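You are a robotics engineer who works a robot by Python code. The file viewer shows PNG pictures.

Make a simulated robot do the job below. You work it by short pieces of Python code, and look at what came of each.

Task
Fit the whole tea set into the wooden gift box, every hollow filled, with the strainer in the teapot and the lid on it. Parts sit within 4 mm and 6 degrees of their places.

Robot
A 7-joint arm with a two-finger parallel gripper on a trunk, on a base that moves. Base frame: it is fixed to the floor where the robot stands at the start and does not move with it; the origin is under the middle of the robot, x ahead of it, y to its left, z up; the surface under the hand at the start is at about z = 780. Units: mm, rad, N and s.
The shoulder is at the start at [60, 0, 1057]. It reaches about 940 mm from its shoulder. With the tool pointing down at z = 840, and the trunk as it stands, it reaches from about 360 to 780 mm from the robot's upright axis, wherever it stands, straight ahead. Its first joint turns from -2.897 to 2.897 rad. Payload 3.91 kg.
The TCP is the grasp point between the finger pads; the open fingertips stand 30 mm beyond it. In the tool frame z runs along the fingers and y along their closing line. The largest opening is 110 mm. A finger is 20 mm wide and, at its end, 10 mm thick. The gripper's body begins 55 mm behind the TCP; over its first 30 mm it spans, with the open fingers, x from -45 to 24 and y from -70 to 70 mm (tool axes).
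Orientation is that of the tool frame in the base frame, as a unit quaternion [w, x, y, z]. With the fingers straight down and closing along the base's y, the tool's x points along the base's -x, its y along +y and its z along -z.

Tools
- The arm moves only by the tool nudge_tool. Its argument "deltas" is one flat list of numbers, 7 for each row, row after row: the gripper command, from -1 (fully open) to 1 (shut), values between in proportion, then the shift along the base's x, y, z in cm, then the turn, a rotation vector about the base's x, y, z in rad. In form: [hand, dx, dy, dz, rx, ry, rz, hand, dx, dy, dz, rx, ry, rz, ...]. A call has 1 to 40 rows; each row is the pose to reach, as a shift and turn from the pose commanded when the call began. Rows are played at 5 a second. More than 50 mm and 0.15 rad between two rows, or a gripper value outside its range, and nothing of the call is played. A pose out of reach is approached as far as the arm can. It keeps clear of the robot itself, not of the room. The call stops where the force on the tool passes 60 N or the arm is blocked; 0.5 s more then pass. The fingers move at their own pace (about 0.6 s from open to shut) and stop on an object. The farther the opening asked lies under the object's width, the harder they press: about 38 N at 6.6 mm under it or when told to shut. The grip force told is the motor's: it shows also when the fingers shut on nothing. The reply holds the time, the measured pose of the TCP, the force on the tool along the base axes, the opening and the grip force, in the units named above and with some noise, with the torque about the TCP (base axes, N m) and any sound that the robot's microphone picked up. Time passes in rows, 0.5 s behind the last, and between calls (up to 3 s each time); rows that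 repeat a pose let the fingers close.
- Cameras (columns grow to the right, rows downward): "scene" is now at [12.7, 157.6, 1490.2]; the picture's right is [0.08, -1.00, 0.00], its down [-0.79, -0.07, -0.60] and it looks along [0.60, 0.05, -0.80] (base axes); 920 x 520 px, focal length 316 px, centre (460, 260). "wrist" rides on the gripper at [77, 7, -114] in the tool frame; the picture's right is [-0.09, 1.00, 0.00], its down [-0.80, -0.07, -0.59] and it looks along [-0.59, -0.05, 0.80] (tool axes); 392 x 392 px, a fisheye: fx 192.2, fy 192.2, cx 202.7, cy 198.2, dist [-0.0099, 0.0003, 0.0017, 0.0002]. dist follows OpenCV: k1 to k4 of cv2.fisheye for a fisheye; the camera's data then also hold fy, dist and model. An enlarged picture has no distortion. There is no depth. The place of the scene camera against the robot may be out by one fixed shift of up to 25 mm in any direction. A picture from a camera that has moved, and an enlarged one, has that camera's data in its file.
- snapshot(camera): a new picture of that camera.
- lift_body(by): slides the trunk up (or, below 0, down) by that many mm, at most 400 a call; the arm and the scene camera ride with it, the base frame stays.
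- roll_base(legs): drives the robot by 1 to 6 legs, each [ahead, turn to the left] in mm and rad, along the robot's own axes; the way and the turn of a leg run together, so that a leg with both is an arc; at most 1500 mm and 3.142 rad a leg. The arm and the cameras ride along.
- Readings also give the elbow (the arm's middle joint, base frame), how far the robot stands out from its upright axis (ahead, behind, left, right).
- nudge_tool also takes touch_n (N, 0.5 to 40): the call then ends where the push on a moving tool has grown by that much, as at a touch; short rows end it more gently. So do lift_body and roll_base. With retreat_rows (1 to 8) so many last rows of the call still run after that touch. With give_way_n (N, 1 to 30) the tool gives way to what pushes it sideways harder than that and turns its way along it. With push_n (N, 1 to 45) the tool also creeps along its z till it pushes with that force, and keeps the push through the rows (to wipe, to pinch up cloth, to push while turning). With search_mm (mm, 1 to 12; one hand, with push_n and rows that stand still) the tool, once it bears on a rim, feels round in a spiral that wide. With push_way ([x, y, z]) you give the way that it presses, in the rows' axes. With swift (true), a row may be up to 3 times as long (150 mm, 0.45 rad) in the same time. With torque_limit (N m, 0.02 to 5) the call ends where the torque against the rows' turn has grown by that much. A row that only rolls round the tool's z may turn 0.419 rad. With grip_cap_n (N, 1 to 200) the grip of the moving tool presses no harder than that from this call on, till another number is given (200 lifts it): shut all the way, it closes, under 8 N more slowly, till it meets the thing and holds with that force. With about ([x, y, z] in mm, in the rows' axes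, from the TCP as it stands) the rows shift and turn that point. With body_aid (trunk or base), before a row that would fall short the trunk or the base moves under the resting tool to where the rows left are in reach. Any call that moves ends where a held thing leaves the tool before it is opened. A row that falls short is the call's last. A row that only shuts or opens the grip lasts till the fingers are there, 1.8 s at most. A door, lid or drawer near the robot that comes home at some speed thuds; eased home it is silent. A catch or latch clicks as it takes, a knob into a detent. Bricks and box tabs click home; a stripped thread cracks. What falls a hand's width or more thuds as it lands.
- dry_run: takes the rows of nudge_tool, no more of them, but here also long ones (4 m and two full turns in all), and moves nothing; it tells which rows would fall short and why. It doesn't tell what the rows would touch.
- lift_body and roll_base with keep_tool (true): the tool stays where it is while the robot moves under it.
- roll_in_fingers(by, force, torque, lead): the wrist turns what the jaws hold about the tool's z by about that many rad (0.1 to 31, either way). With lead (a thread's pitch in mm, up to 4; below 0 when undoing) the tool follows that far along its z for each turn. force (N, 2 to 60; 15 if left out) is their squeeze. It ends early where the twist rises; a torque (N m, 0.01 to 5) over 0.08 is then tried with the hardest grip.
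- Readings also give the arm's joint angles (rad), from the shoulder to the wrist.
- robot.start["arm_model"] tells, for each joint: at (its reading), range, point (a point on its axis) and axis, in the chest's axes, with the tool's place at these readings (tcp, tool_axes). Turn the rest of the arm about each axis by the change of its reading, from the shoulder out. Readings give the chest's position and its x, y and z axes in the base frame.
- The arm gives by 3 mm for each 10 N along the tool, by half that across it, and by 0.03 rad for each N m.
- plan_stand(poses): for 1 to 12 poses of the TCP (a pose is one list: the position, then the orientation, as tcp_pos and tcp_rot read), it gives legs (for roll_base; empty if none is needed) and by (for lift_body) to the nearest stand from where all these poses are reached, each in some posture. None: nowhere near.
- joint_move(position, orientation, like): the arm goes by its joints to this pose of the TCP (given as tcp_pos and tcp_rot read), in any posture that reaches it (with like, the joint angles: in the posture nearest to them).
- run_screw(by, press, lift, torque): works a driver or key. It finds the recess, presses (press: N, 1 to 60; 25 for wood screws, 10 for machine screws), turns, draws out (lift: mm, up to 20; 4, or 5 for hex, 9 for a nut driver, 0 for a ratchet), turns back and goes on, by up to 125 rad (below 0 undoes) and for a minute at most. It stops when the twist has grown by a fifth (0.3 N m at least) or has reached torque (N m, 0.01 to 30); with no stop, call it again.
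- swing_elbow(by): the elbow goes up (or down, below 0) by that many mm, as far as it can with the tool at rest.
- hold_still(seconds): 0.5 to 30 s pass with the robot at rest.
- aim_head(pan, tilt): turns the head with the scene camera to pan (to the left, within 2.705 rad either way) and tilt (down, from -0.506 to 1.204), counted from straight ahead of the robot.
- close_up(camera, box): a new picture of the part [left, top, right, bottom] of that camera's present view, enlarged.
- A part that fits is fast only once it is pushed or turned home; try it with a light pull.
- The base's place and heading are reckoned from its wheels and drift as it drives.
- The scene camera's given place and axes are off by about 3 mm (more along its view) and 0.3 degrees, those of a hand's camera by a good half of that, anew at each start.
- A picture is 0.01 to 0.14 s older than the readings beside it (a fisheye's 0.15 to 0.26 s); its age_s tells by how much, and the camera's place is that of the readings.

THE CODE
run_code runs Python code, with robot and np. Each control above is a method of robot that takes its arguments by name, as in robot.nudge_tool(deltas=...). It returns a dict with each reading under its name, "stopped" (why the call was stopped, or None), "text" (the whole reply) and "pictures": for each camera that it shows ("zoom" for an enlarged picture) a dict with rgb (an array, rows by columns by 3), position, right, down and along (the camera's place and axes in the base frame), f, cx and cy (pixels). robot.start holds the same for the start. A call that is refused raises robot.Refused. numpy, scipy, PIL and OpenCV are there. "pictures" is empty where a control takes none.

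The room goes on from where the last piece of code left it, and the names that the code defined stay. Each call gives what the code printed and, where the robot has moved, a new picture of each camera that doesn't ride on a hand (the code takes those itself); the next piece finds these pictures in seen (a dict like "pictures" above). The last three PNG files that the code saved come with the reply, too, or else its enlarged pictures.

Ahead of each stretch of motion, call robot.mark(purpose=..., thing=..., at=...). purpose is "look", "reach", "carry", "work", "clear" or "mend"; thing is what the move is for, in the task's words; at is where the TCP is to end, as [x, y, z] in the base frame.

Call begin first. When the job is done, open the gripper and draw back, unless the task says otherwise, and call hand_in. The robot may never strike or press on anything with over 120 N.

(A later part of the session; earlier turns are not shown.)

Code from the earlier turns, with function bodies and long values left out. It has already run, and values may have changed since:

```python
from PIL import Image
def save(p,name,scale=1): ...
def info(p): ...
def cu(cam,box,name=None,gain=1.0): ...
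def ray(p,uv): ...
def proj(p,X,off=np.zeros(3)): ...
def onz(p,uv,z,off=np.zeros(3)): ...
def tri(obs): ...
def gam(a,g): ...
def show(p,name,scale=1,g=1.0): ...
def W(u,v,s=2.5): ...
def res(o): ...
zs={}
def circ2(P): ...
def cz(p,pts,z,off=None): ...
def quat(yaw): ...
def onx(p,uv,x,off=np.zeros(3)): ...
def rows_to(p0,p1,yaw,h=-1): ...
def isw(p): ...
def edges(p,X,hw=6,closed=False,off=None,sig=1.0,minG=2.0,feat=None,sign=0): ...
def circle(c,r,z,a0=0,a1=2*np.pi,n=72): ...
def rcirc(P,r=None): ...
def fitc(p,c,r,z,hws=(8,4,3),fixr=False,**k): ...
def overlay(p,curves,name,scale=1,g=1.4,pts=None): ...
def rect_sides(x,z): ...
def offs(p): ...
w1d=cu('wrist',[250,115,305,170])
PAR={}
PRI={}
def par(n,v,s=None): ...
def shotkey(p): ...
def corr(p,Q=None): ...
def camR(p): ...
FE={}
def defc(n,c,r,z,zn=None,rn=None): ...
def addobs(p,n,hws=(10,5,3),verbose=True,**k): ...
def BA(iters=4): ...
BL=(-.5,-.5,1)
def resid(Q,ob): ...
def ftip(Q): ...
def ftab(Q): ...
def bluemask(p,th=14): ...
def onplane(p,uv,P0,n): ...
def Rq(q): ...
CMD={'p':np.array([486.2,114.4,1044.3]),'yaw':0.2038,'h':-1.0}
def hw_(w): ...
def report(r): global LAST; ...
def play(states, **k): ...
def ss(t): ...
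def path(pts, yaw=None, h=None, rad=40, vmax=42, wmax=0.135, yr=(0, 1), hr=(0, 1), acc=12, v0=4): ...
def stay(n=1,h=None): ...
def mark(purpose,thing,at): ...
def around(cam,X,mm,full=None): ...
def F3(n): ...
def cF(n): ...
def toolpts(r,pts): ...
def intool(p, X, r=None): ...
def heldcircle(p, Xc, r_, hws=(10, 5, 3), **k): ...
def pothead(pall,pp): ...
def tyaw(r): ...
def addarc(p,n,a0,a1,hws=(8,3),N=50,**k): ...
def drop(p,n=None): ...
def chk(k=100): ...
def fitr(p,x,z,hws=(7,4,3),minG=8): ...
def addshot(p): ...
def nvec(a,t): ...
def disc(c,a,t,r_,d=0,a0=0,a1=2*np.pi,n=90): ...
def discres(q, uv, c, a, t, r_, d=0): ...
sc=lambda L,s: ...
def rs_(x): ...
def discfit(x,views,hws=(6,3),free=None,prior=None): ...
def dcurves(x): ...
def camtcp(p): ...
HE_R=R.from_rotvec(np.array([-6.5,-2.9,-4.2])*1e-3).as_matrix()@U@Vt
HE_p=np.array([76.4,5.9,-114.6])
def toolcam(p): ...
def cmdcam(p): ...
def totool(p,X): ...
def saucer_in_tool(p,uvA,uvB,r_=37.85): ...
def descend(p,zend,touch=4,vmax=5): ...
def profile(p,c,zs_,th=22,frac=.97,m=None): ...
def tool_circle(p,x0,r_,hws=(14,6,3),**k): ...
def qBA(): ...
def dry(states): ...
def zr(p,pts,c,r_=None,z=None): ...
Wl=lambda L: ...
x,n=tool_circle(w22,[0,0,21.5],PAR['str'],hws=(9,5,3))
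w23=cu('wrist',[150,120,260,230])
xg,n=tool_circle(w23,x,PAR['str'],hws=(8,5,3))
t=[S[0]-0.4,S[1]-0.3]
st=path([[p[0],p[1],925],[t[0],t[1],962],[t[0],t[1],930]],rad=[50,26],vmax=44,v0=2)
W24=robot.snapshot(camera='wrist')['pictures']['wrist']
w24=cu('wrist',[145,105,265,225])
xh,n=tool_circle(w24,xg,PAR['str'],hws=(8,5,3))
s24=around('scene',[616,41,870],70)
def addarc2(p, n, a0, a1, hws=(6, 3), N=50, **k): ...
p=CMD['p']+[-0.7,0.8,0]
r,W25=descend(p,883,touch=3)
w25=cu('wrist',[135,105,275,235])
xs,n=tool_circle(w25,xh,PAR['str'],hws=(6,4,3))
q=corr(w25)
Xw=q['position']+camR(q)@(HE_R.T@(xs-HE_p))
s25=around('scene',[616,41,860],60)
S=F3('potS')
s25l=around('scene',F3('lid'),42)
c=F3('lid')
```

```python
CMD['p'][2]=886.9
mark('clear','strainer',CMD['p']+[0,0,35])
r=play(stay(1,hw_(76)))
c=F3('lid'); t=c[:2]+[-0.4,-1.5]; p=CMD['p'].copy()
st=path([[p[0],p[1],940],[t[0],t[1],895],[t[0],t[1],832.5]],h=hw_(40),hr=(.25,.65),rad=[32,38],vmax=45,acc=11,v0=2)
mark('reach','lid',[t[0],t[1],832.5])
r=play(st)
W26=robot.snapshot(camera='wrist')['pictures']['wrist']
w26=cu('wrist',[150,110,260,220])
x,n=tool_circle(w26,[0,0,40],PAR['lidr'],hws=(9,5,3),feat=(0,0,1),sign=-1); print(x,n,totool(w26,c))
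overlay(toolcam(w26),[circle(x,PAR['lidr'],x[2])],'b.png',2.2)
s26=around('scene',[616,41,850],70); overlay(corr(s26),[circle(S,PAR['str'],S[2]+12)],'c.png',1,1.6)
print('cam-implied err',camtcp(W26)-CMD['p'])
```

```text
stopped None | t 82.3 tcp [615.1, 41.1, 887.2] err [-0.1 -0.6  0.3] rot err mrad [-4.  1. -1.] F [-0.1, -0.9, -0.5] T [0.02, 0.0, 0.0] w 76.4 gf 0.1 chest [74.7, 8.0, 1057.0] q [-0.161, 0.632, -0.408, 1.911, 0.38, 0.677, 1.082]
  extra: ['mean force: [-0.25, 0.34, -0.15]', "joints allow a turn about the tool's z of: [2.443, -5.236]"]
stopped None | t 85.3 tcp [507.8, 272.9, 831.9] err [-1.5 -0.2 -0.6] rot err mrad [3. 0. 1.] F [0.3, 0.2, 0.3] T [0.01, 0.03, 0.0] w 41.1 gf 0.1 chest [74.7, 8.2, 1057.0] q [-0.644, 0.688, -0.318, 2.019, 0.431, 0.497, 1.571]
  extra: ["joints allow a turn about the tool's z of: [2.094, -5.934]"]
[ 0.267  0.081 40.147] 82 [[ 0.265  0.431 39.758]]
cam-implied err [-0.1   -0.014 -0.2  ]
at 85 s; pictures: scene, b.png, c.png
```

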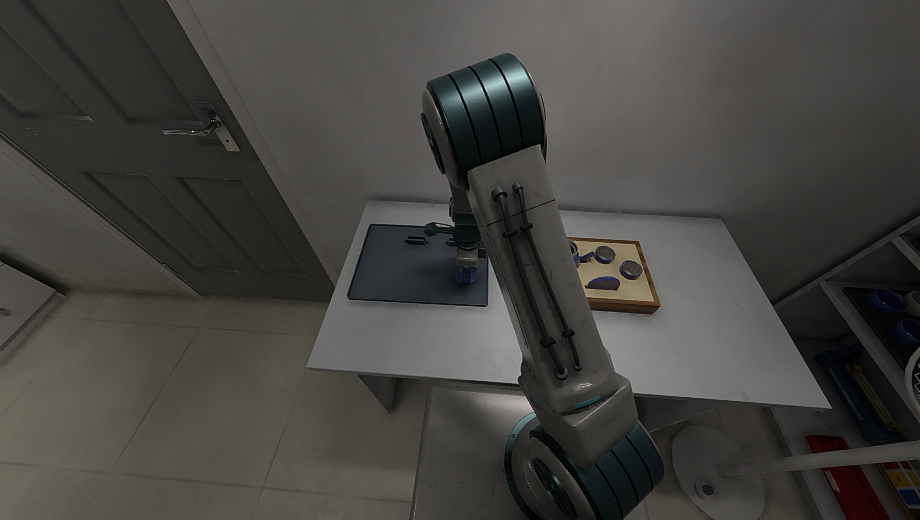

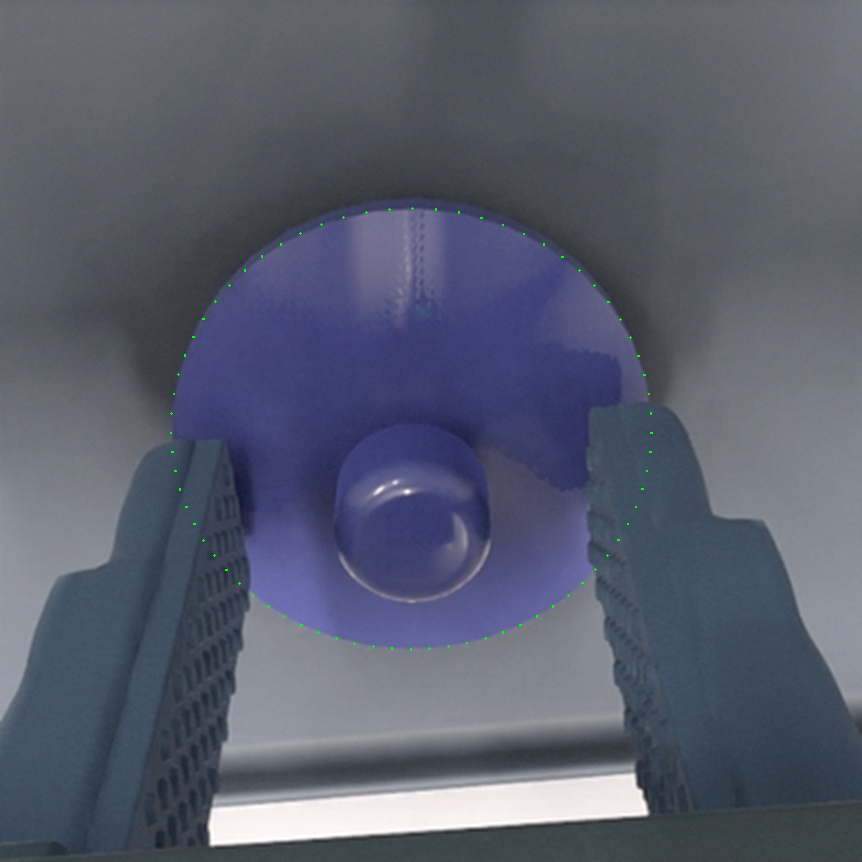

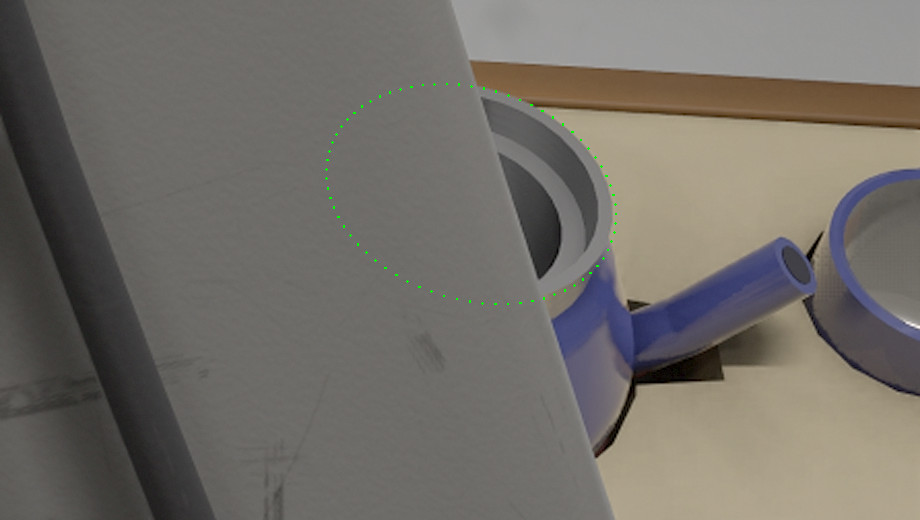

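```python
r=play(stay(2,1.0),grip_cap_n=20)
assert 14<r['gripper_width']<20
w27=cu('wrist',[150,110,260,220]); xg,n=tool_circle(w27,x,PAR['lidr'],hws=(6,4,3),feat=(0,0,1),sign=-1); print('gripped',xg,n)
p=CMD['p'].copy(); t=[615.4,40.7]
mark('carry','lid',[t[0],t[1],910])
st=path([[p[0],p[1],945],[t[0],t[1],962],[t[0],t[1],931]],rad=[60,26],vmax=42,v0=2)
r=play(st)
W28=robot.snapshot(camera='wrist')['pictures']['wrist']
w28=cu('wrist',[145,100,265,220]); w28b=cu('wrist',[150,110,260,220]); xh,n=tool_circle(w28,xg,PAR['lidr'],hws=(4,3,2)); print('held',xh,n)
defc('stS',F3('potS')[:2]+[0,.4],29,PAR['potSz']+12,None,'str')
s28=around('scene',[616,41,875],60)
addarc2(w28,'Hp',1.79-1.7,1.79+1.6,hws=(8,3),feat=(.5,.5,0),minG=8); PRI['stSz']=(PAR['stSz'],.3); qBA(); chk(1)
q=corr(w28); Xw=q['position']+camR(q)@(HE_R.T@(xh-HE_p)); print('lid in base',Xw-F3('stS'))
overlay(corr(w28),[cF('stS'),cF('Hp'),circle(Xw,PAR['lidr'],Xw[2])],'b.png',2.5,1.3)
overlay(corr(s28),[cF('stS'),circle(Xw,PAR['lidr'],Xw[2])],'c.png',1.3,1.7)
Image.fromarray(np.hstack([gam(w27['rgb'],1.4),gam(w28b['rgb'],1.4)])).resize((1254,627),Image.LANCZOS).save('a.png')
```

```text
stopped None | t 87.1 tcp [509.4, 273.7, 832.3] err [ 0.1  0.6 -0.2] rot err mrad [3. 0. 1.] F [-0.2, -0.5, -0.2] T [-0.05, -0.02, 0.0] w 16.4 gf 18.4 chest [74.7, 8.1, 1057.0] q [-0.646, 0.686, -0.319, 2.019, 0.431, 0.499, 1.571]
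  extra: ['mean force: [0.0, -0.35, 0.25]', "joints allow a turn about the tool's z of: [2.094, -5.934]"]
gripped [ 0.032  0.005 39.355] 78
stopped None | t 90.2 tcp [614.4, 40.8, 930.4] err [-1.   0.1 -0.6] rot err mrad [3. 0. 1.] F [-0.1, 0.3, -0.3] T [-0.01, 0.01, 0.01] w 16.4 gf 18.1 chest [74.7, 8.1, 1057.0] q [-0.199, 0.559, -0.466, 1.894, 0.351, 0.771, 1.098]
  extra: ["joints allow a turn about the tool's z of: [2.443, -5.236]"]
held [-0.371  0.021 40.358] 93
Hp [616.181  40.088] 45
[('Hp', 'w[605.9', 0.27)]
w[605.9, 115.4, 1043.5][ [-0.4  0.9  0.1  0.8  0.4  0. ]
lid in base [-0.316 -0.864 23.857]
at 90 s; pictures: scene, b.png, c.png, a.png
```

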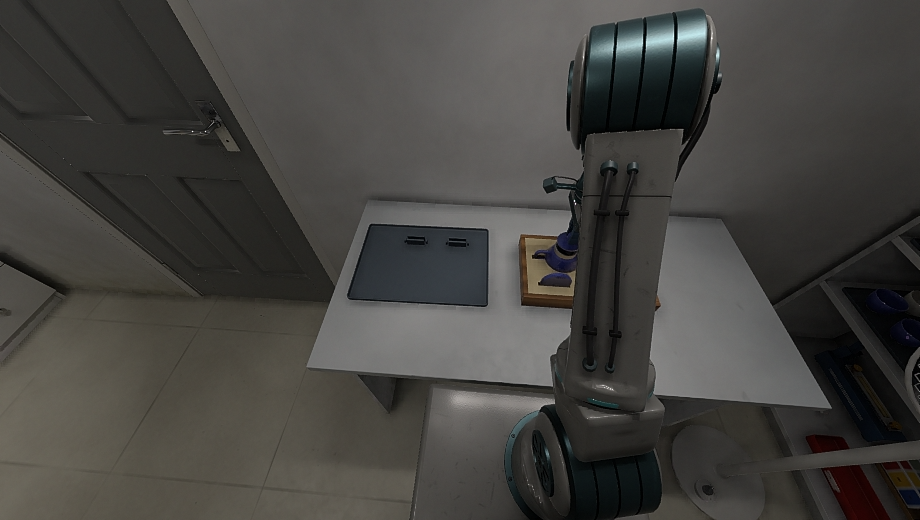

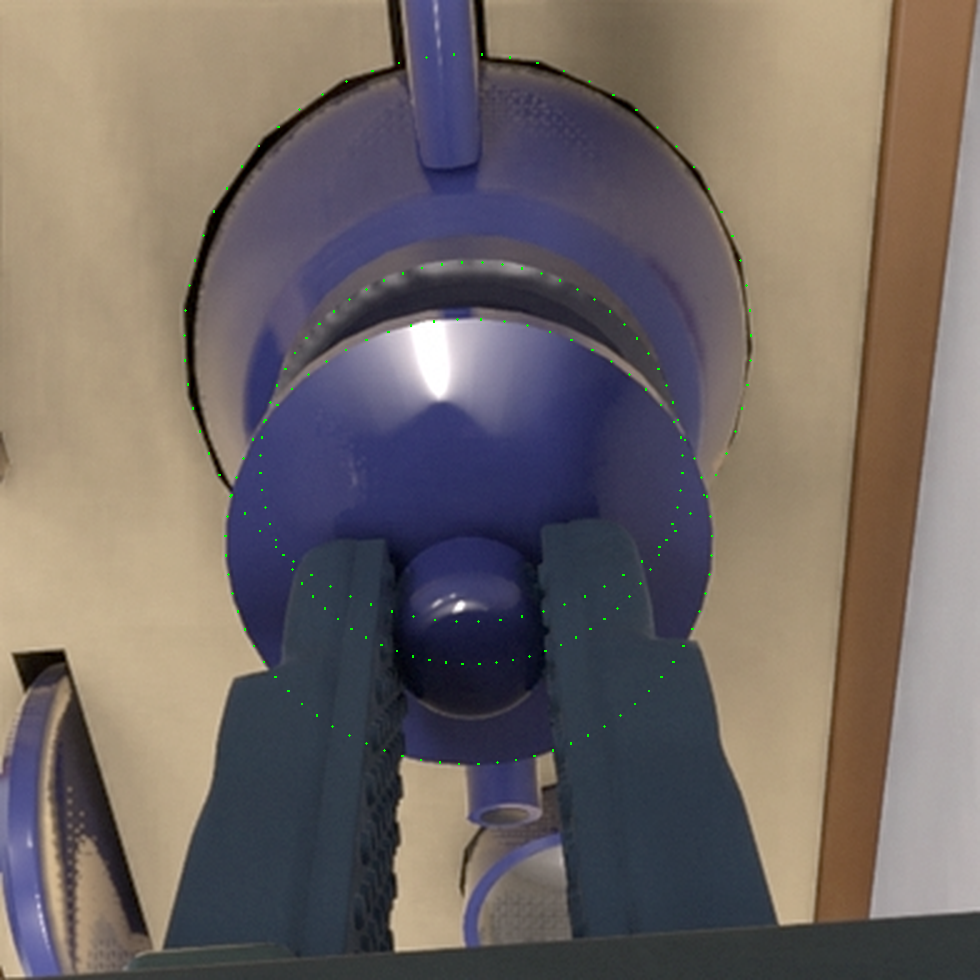

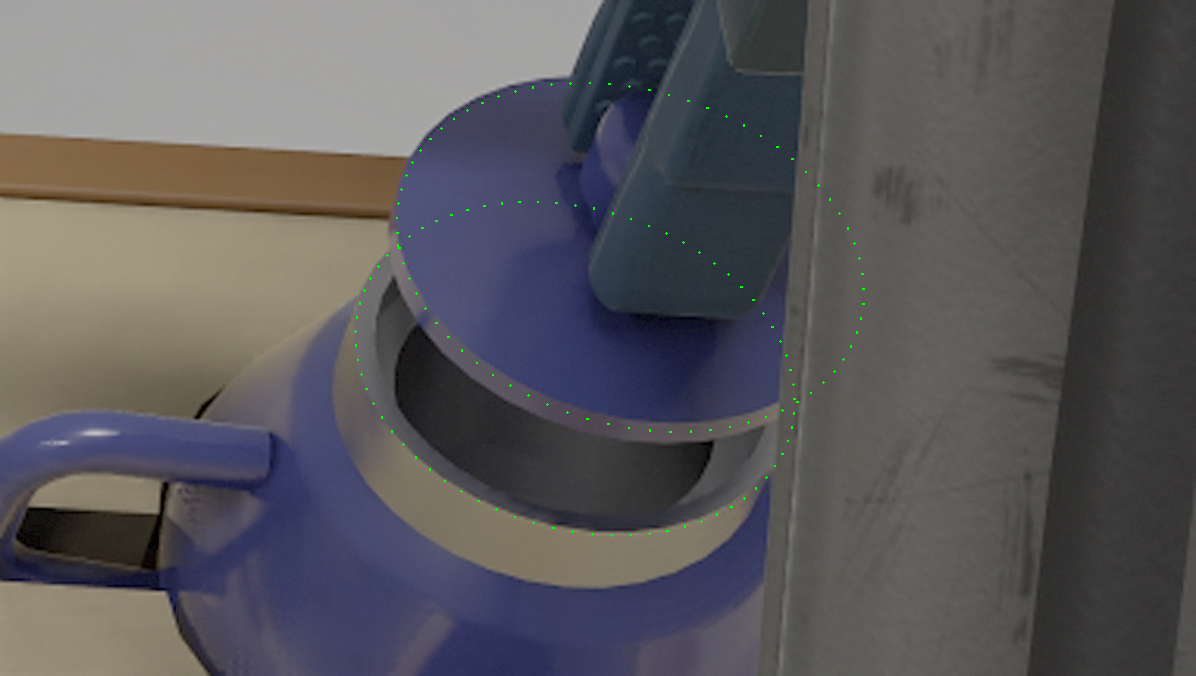

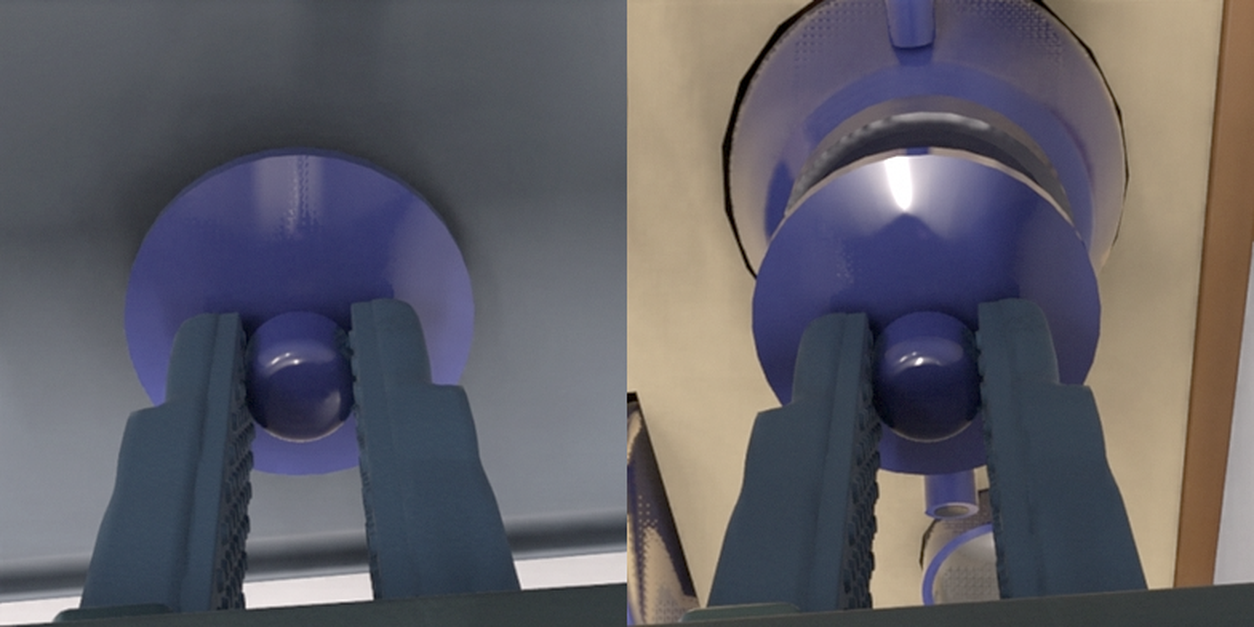

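```python
p=CMD['p']+[0.2,0.5,0]
r,W29=descend(p,906.5,touch=6,vmax=4)
w29=cu('wrist',[135,100,275,230])
addarc2(w29,'Hp',1.79-1.5,1.79+1.4,hws=(8,3),feat=(.5,.5,0),minG=8); qBA(); chk(1)
q=corr(w29); Xw=q['position']+camR(q)@(HE_R.T@(xg-HE_p)); print('lid in base',Xw-F3('stS'))
overlay(corr(w29),[cF('Hp'),circle(Xw,PAR['lidr'],Xw[2])],'b.png',2.5,1.3)
S=F3('stS'); s29=around('scene',[616,41,865],55); overlay(corr(s29),[circle(S,PAR['lidr'],S[2]+4),circle(S,29,S[2]-12)],'c.png',1.3,1.7)
```

```text
planned end [615.6  41.2 906.5]
stopped stopped in row 9: the force on the tool changed by as much as was asked; the commanded pose now lies on the row's line, as far along as the tool got | t 92.6 tcp [615.8, 41.2, 909.1] err [0. 0. 0.] rot err mrad [ 3.  0. -1.] F [-1.0, 1.5, -0.2] T [-0.01, -0.01, 0.03] w 16.4 gf 17.9 chest [74.7, 8.0, 1057.0] q [-0.185, 0.593, -0.445, 1.904, 0.374, 0.726, 1.08]
  extra: ["joints allow a turn about the tool's z of: [2.443, -5.236]", "stopped in row 9: the force on the tool changed by as much as was asked; the commanded pose now lies on the row's line, as far along as the tool got"]
   z estimate 909.45
Hp [615.793  40.82 ] 44
[('Hp', 'w[605.4', 0.29)]
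w[605.4, 116.8, 1024.1][ [-0.1  0.2 -0.8 -0.   0.1  0. ]
lid in base [-0.302  0.456  4.393]
at 93 s; pictures: scene, b.png, c.png
```

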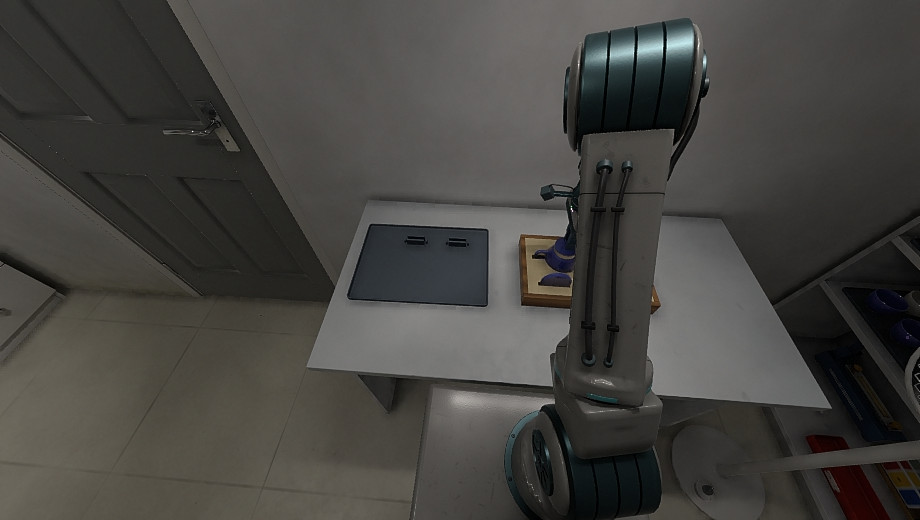

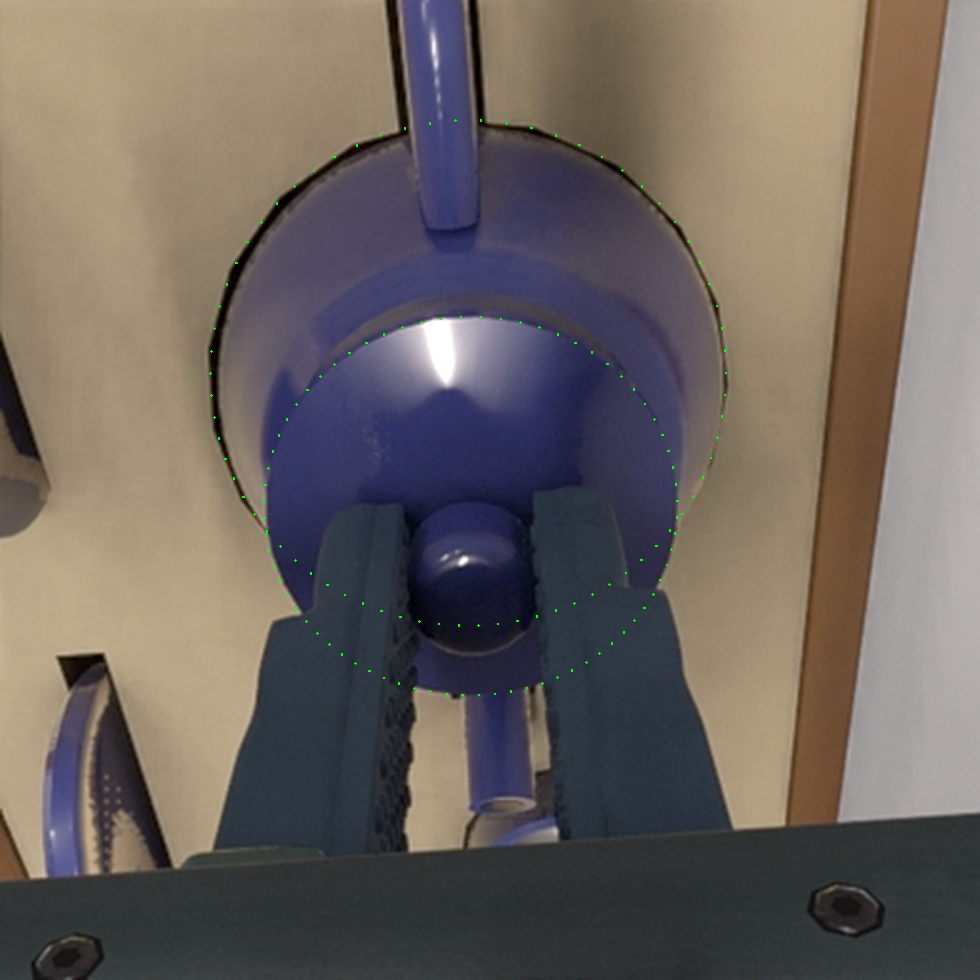

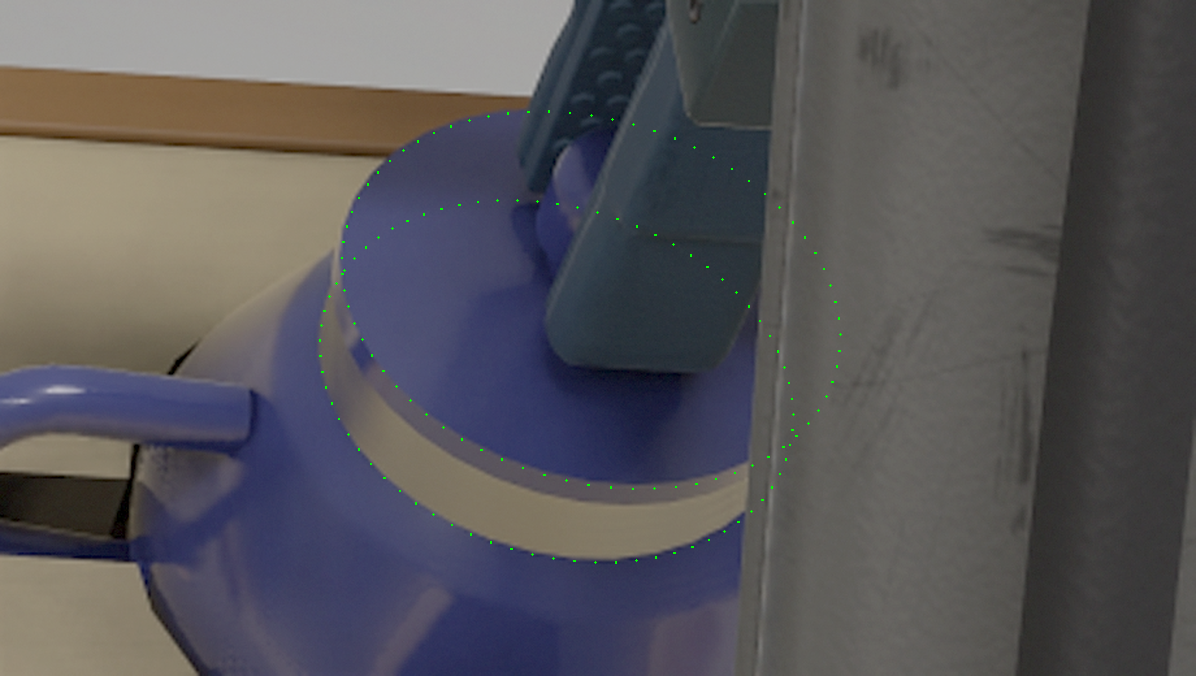

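```python
mark('clear','lid',[500,90,1035])
r=play(stay(1,hw_(45)))
p=CMD['p'].copy()
r=play(path([[p[0],p[1],985],[500,90,1035]],h=-1.0,hr=(.2,.8),rad=40,vmax=40,acc=10,v0=3))
sf=around('scene',[590,-20,830],135)
def fin(name,c,r_,zexp,**k):
    p_=around('scene',[c[0],c[1],zexp],r_+18); x,_,e=fitc(corr(p_),c,r_,zexp,hws=(8,4,3),**k); print(name,'offset at seated height',x[:2]-c[:2],'r',x[2],e)
fin('cup1',F3('H1'),PAR['cr'],PAR['zf']+15.9,feat=BL,sign=1); fin('cup2',F3('H2'),PAR['cr'],PAR['zf']+15.9,feat=BL,sign=1); fin('lid',F3('Hp'),PAR['lidr'],PAR['zf']+33.6+16,feat=BL,sign=-1)
N=nvec(PAR['ba'],0); cv=[]
for n in('SL','SR'):
    c=F3(n)+[0,0,7.85]-3.6*N; x0=np.r_[c,PAR['ba'],0,35.0,37.85,7.5]; p_=around('scene',c+[0,0,12],55)
    x,e,_=discfit(x0,[(p_,'b',.3,2.5),(p_,'f',.2,2.9)],hws=(8,4,3),free=[0,1]); print(n,x[:2]-c[:2],e); cv+=[disc(x0[:3],x0[3],0,37.85,7.5,0,np.pi,40)]
show(sf,'a.png',1.5,1.4)
Wf=robot.snapshot(camera='wrist')['pictures']['wrist']; show(Wf,'b.png',2)
```

```text
stopped None | t 93.2 tcp [615.8, 41.2, 908.9] err [ 0.2  0.  -0.6] rot err mrad [ 3.  0. -1.] F [-0.3, -0.1, 0.0] T [0.0, 0.01, 0.0] w 44.3 gf 0.1 chest [74.7, 8.0, 1057.0] q [-0.185, 0.593, -0.445, 1.904, 0.374, 0.726, 1.082]
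  extra: ['mean force: [0.25, -0.17, 0.23]', "joints allow a turn about the tool's z of: [2.443, -5.236]"]
stopped None | t 95.6 tcp [499.3, 89.1, 1035.6] err [-0.7 -0.9  0.6] rot err mrad [ 2. -4. -1.] F [-0.7, 0.3, -0.3] T [-0.02, 0.03, 0.0] w 110.1 gf 0.1 chest [74.7, 8.1, 1057.0] q [-0.492, 0.117, -0.541, 2.152, 0.079, 0.888, 1.463]
  extra: ["joints allow a turn about the tool's z of: [1.571, -4.538]"]
cup1 offset at seated height [0.009 0.145] r 21.98168248806904 (0.09, 72)
cup2 offset at seated height [0.4   0.265] r 22.05402567981649 (0.05, 30)
lid offset at seated height [1.095 1.201] r 29.93211381318249 (0.06, 40)
SL [ 1.239 -2.831] 0.09054895366241665
SR [ 0.925 -2.88 ] 0.09711102920714233
at 96 s; pictures: scene, a.png, b.png
```

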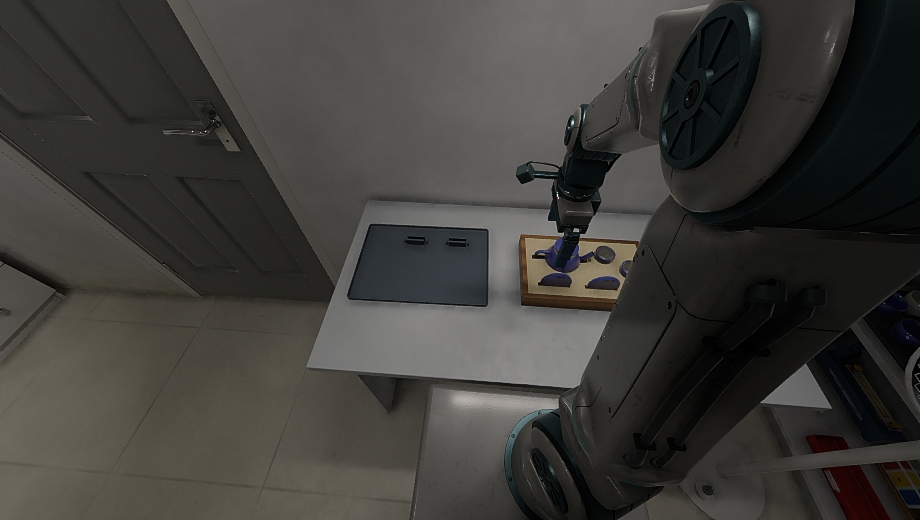

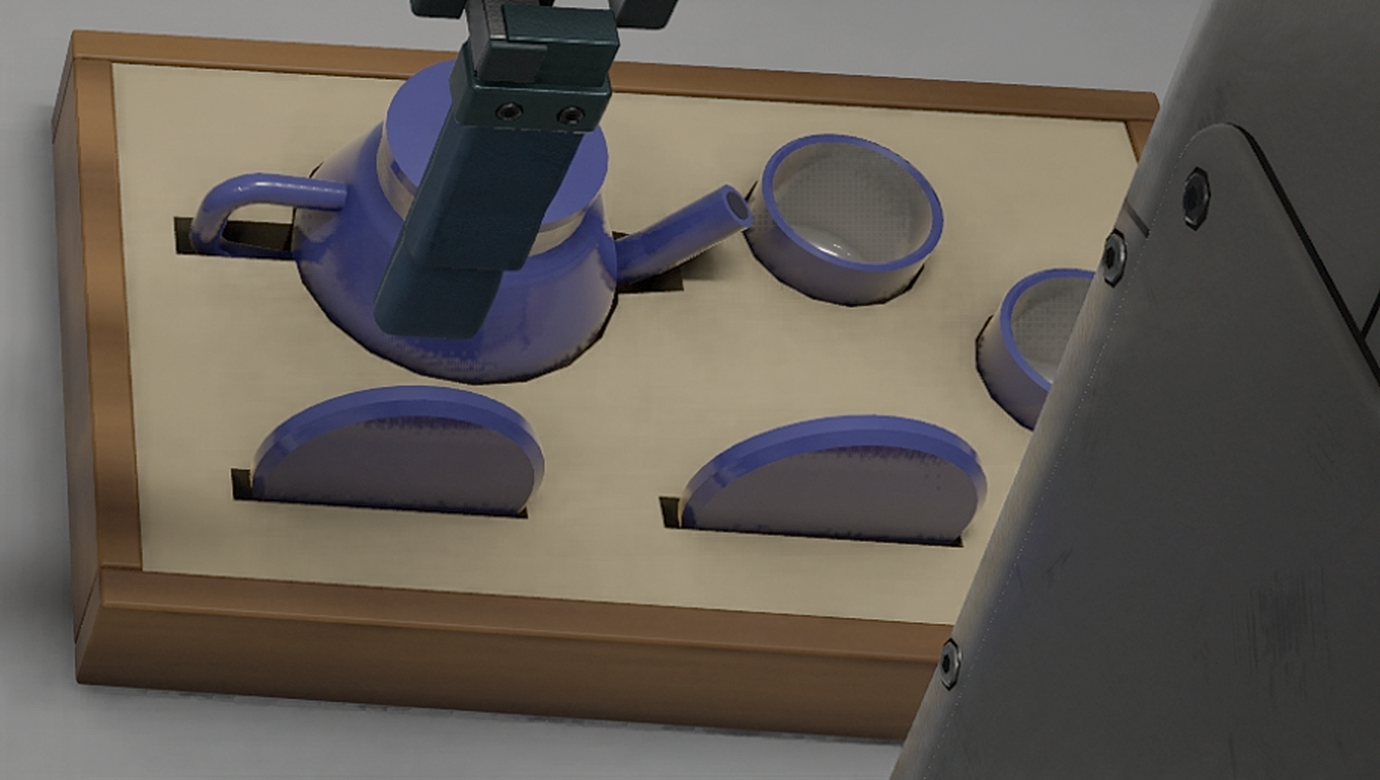

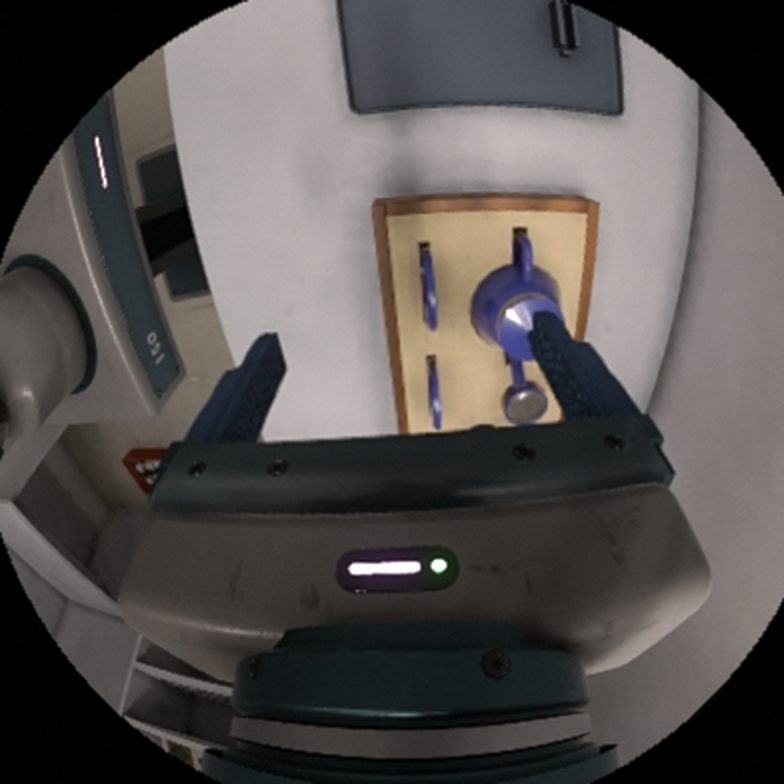

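```python
wf1=around('wrist',F3('Hp')+[0,10,0],70,Wf); addarc2(wf1,'Hp',0.9,4.0,hws=(8,3),feat=(.5,.5,0),minG=8); qBA(); chk(1)
u=np.array([-N[1],N[0],0]); ims=[]
for n in('SL','SR'):
    c=F3(n)+[0,0,7.85]-3.6*N; x0=np.r_[c-2.8*u,PAR['ba'],0,35.0,37.8,7.2]; p_=around('scene',c+[0,0,12],55); w_=around('wrist',c+[0,0,10],55,Wf)
    views=[(p_,'b',.6,2.5),(p_,'f',.2,2.9)]
    x,e,k=discfit(x0,views,hws=(6,4,3),free=[0,1,2],prior=lambda z:[(z[2]-c[2])*.3]); d=x[:3]-c
    print(n,'across, along, up',d@N,d@u,d[2],e,k)
    overlay(corr(p_),[disc(x[:3],x[3],0,37.8,7.2,0,np.pi,40),disc(x[:3],x[3],0,35,0,0,np.pi,40)]+rect_sides([PAR[a] for a in FE[n][1:6]],PAR['zf']),'t.png',1,1.5); a_=Image.open('t.png').copy()
    overlay(corr(w_),[disc(x[:3],x[3],0,37.8,7.2,0,np.pi,40),disc(x[:3],x[3],0,35,0,0,np.pi,40)]+rect_sides([PAR[a] for a in FE[n][1:6]],PAR['zf']),'t.png',520/392,1.2); ims.append(np.hstack([np.array(a_),np.array(Image.open('t.png').resize((520,520)))]))
Image.fromarray(np.vstack(ims)).save('t.png'); show(wf1,'b.png',2,1.2)
```

```text
Hp [615.75   40.525] 43
[('Hp', 'w[488.9', 0.33)]
w[488.9, 165.6, 1149.7][ [ 0.1  0.2 -0.5  0.5  0.1  0.3]
SL across, along, up 0.8741613787095383 -2.9500621798828326 -0.06753798538557021 0.17950407358023407 [50, 50]
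SR across, along, up 0.6168310295135266 -2.947301048853166 -0.12803535274838396 0.15495983583904158 [50, 50]
at 96 s; pictures: t.png, b.png
```

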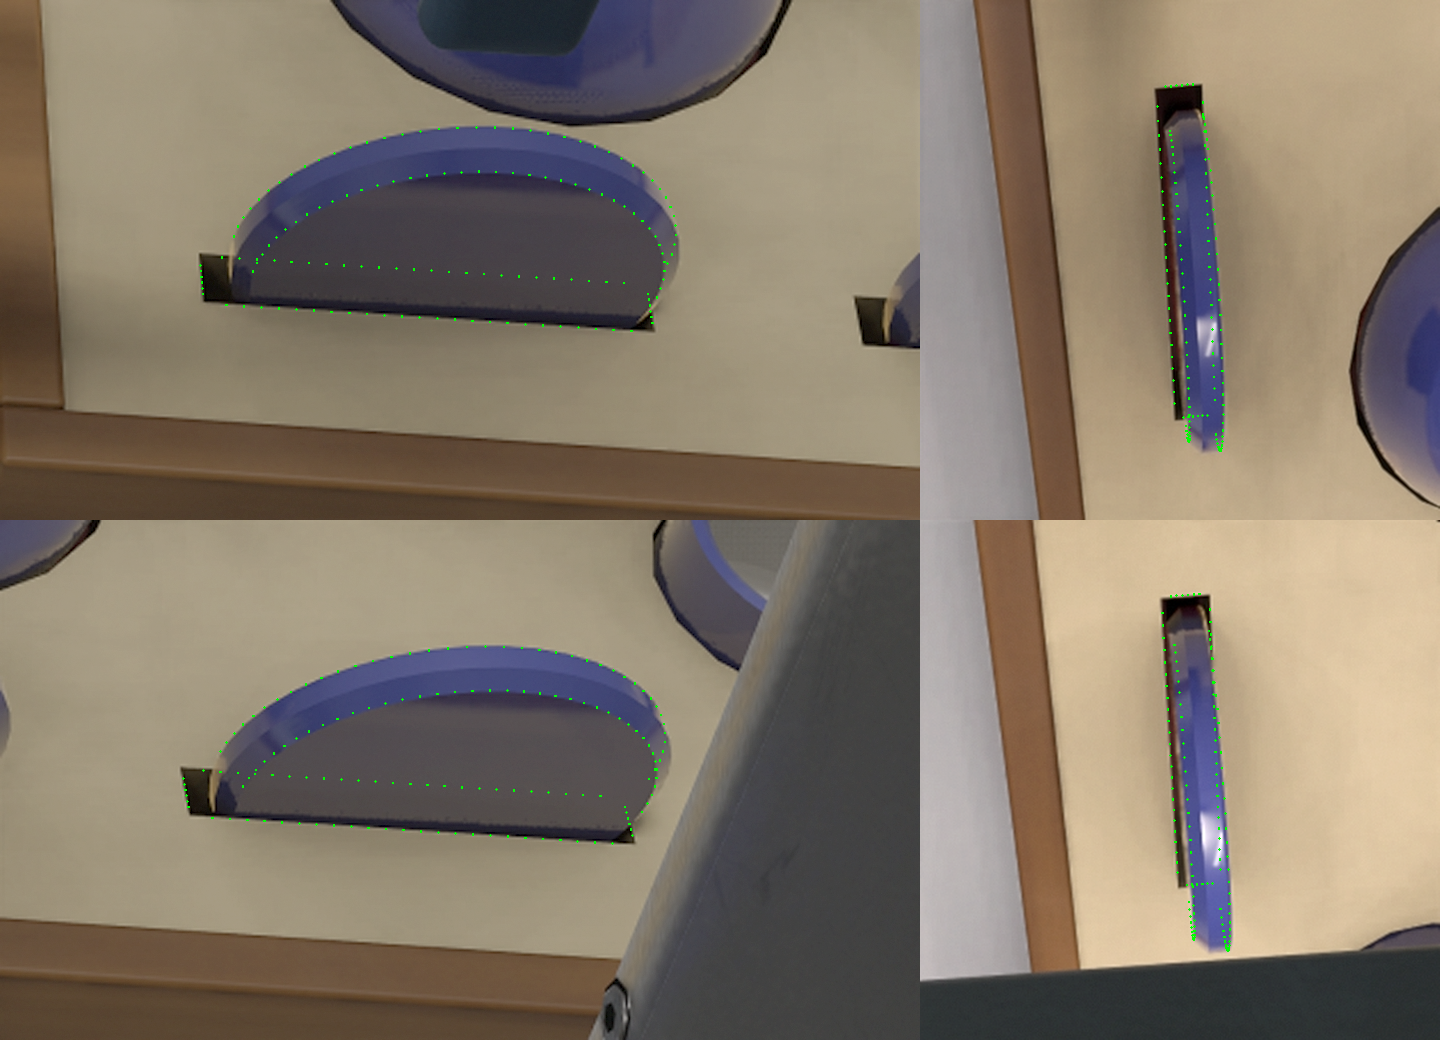

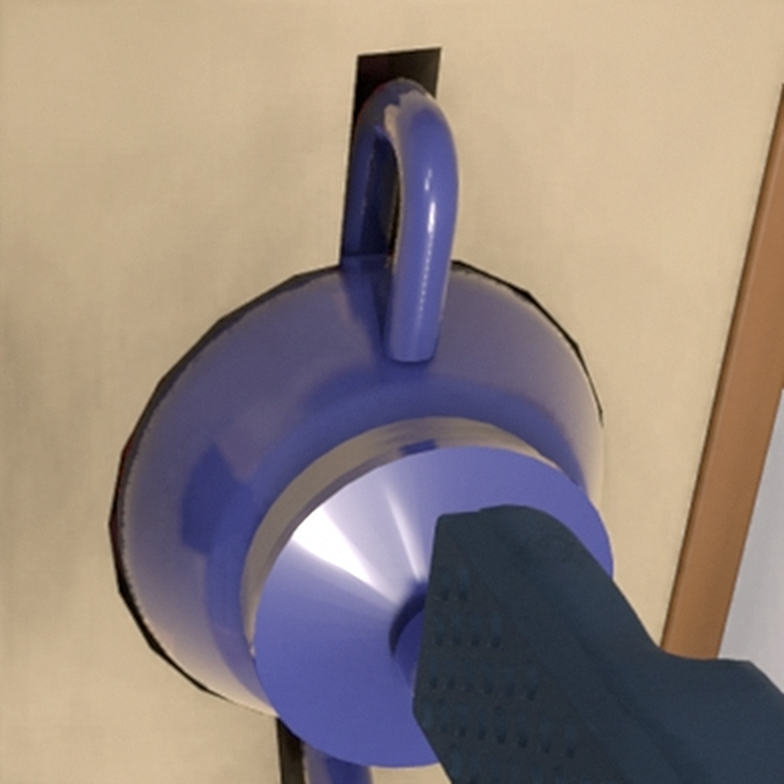

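Request:
hand_in()

```text
Handed in.
```

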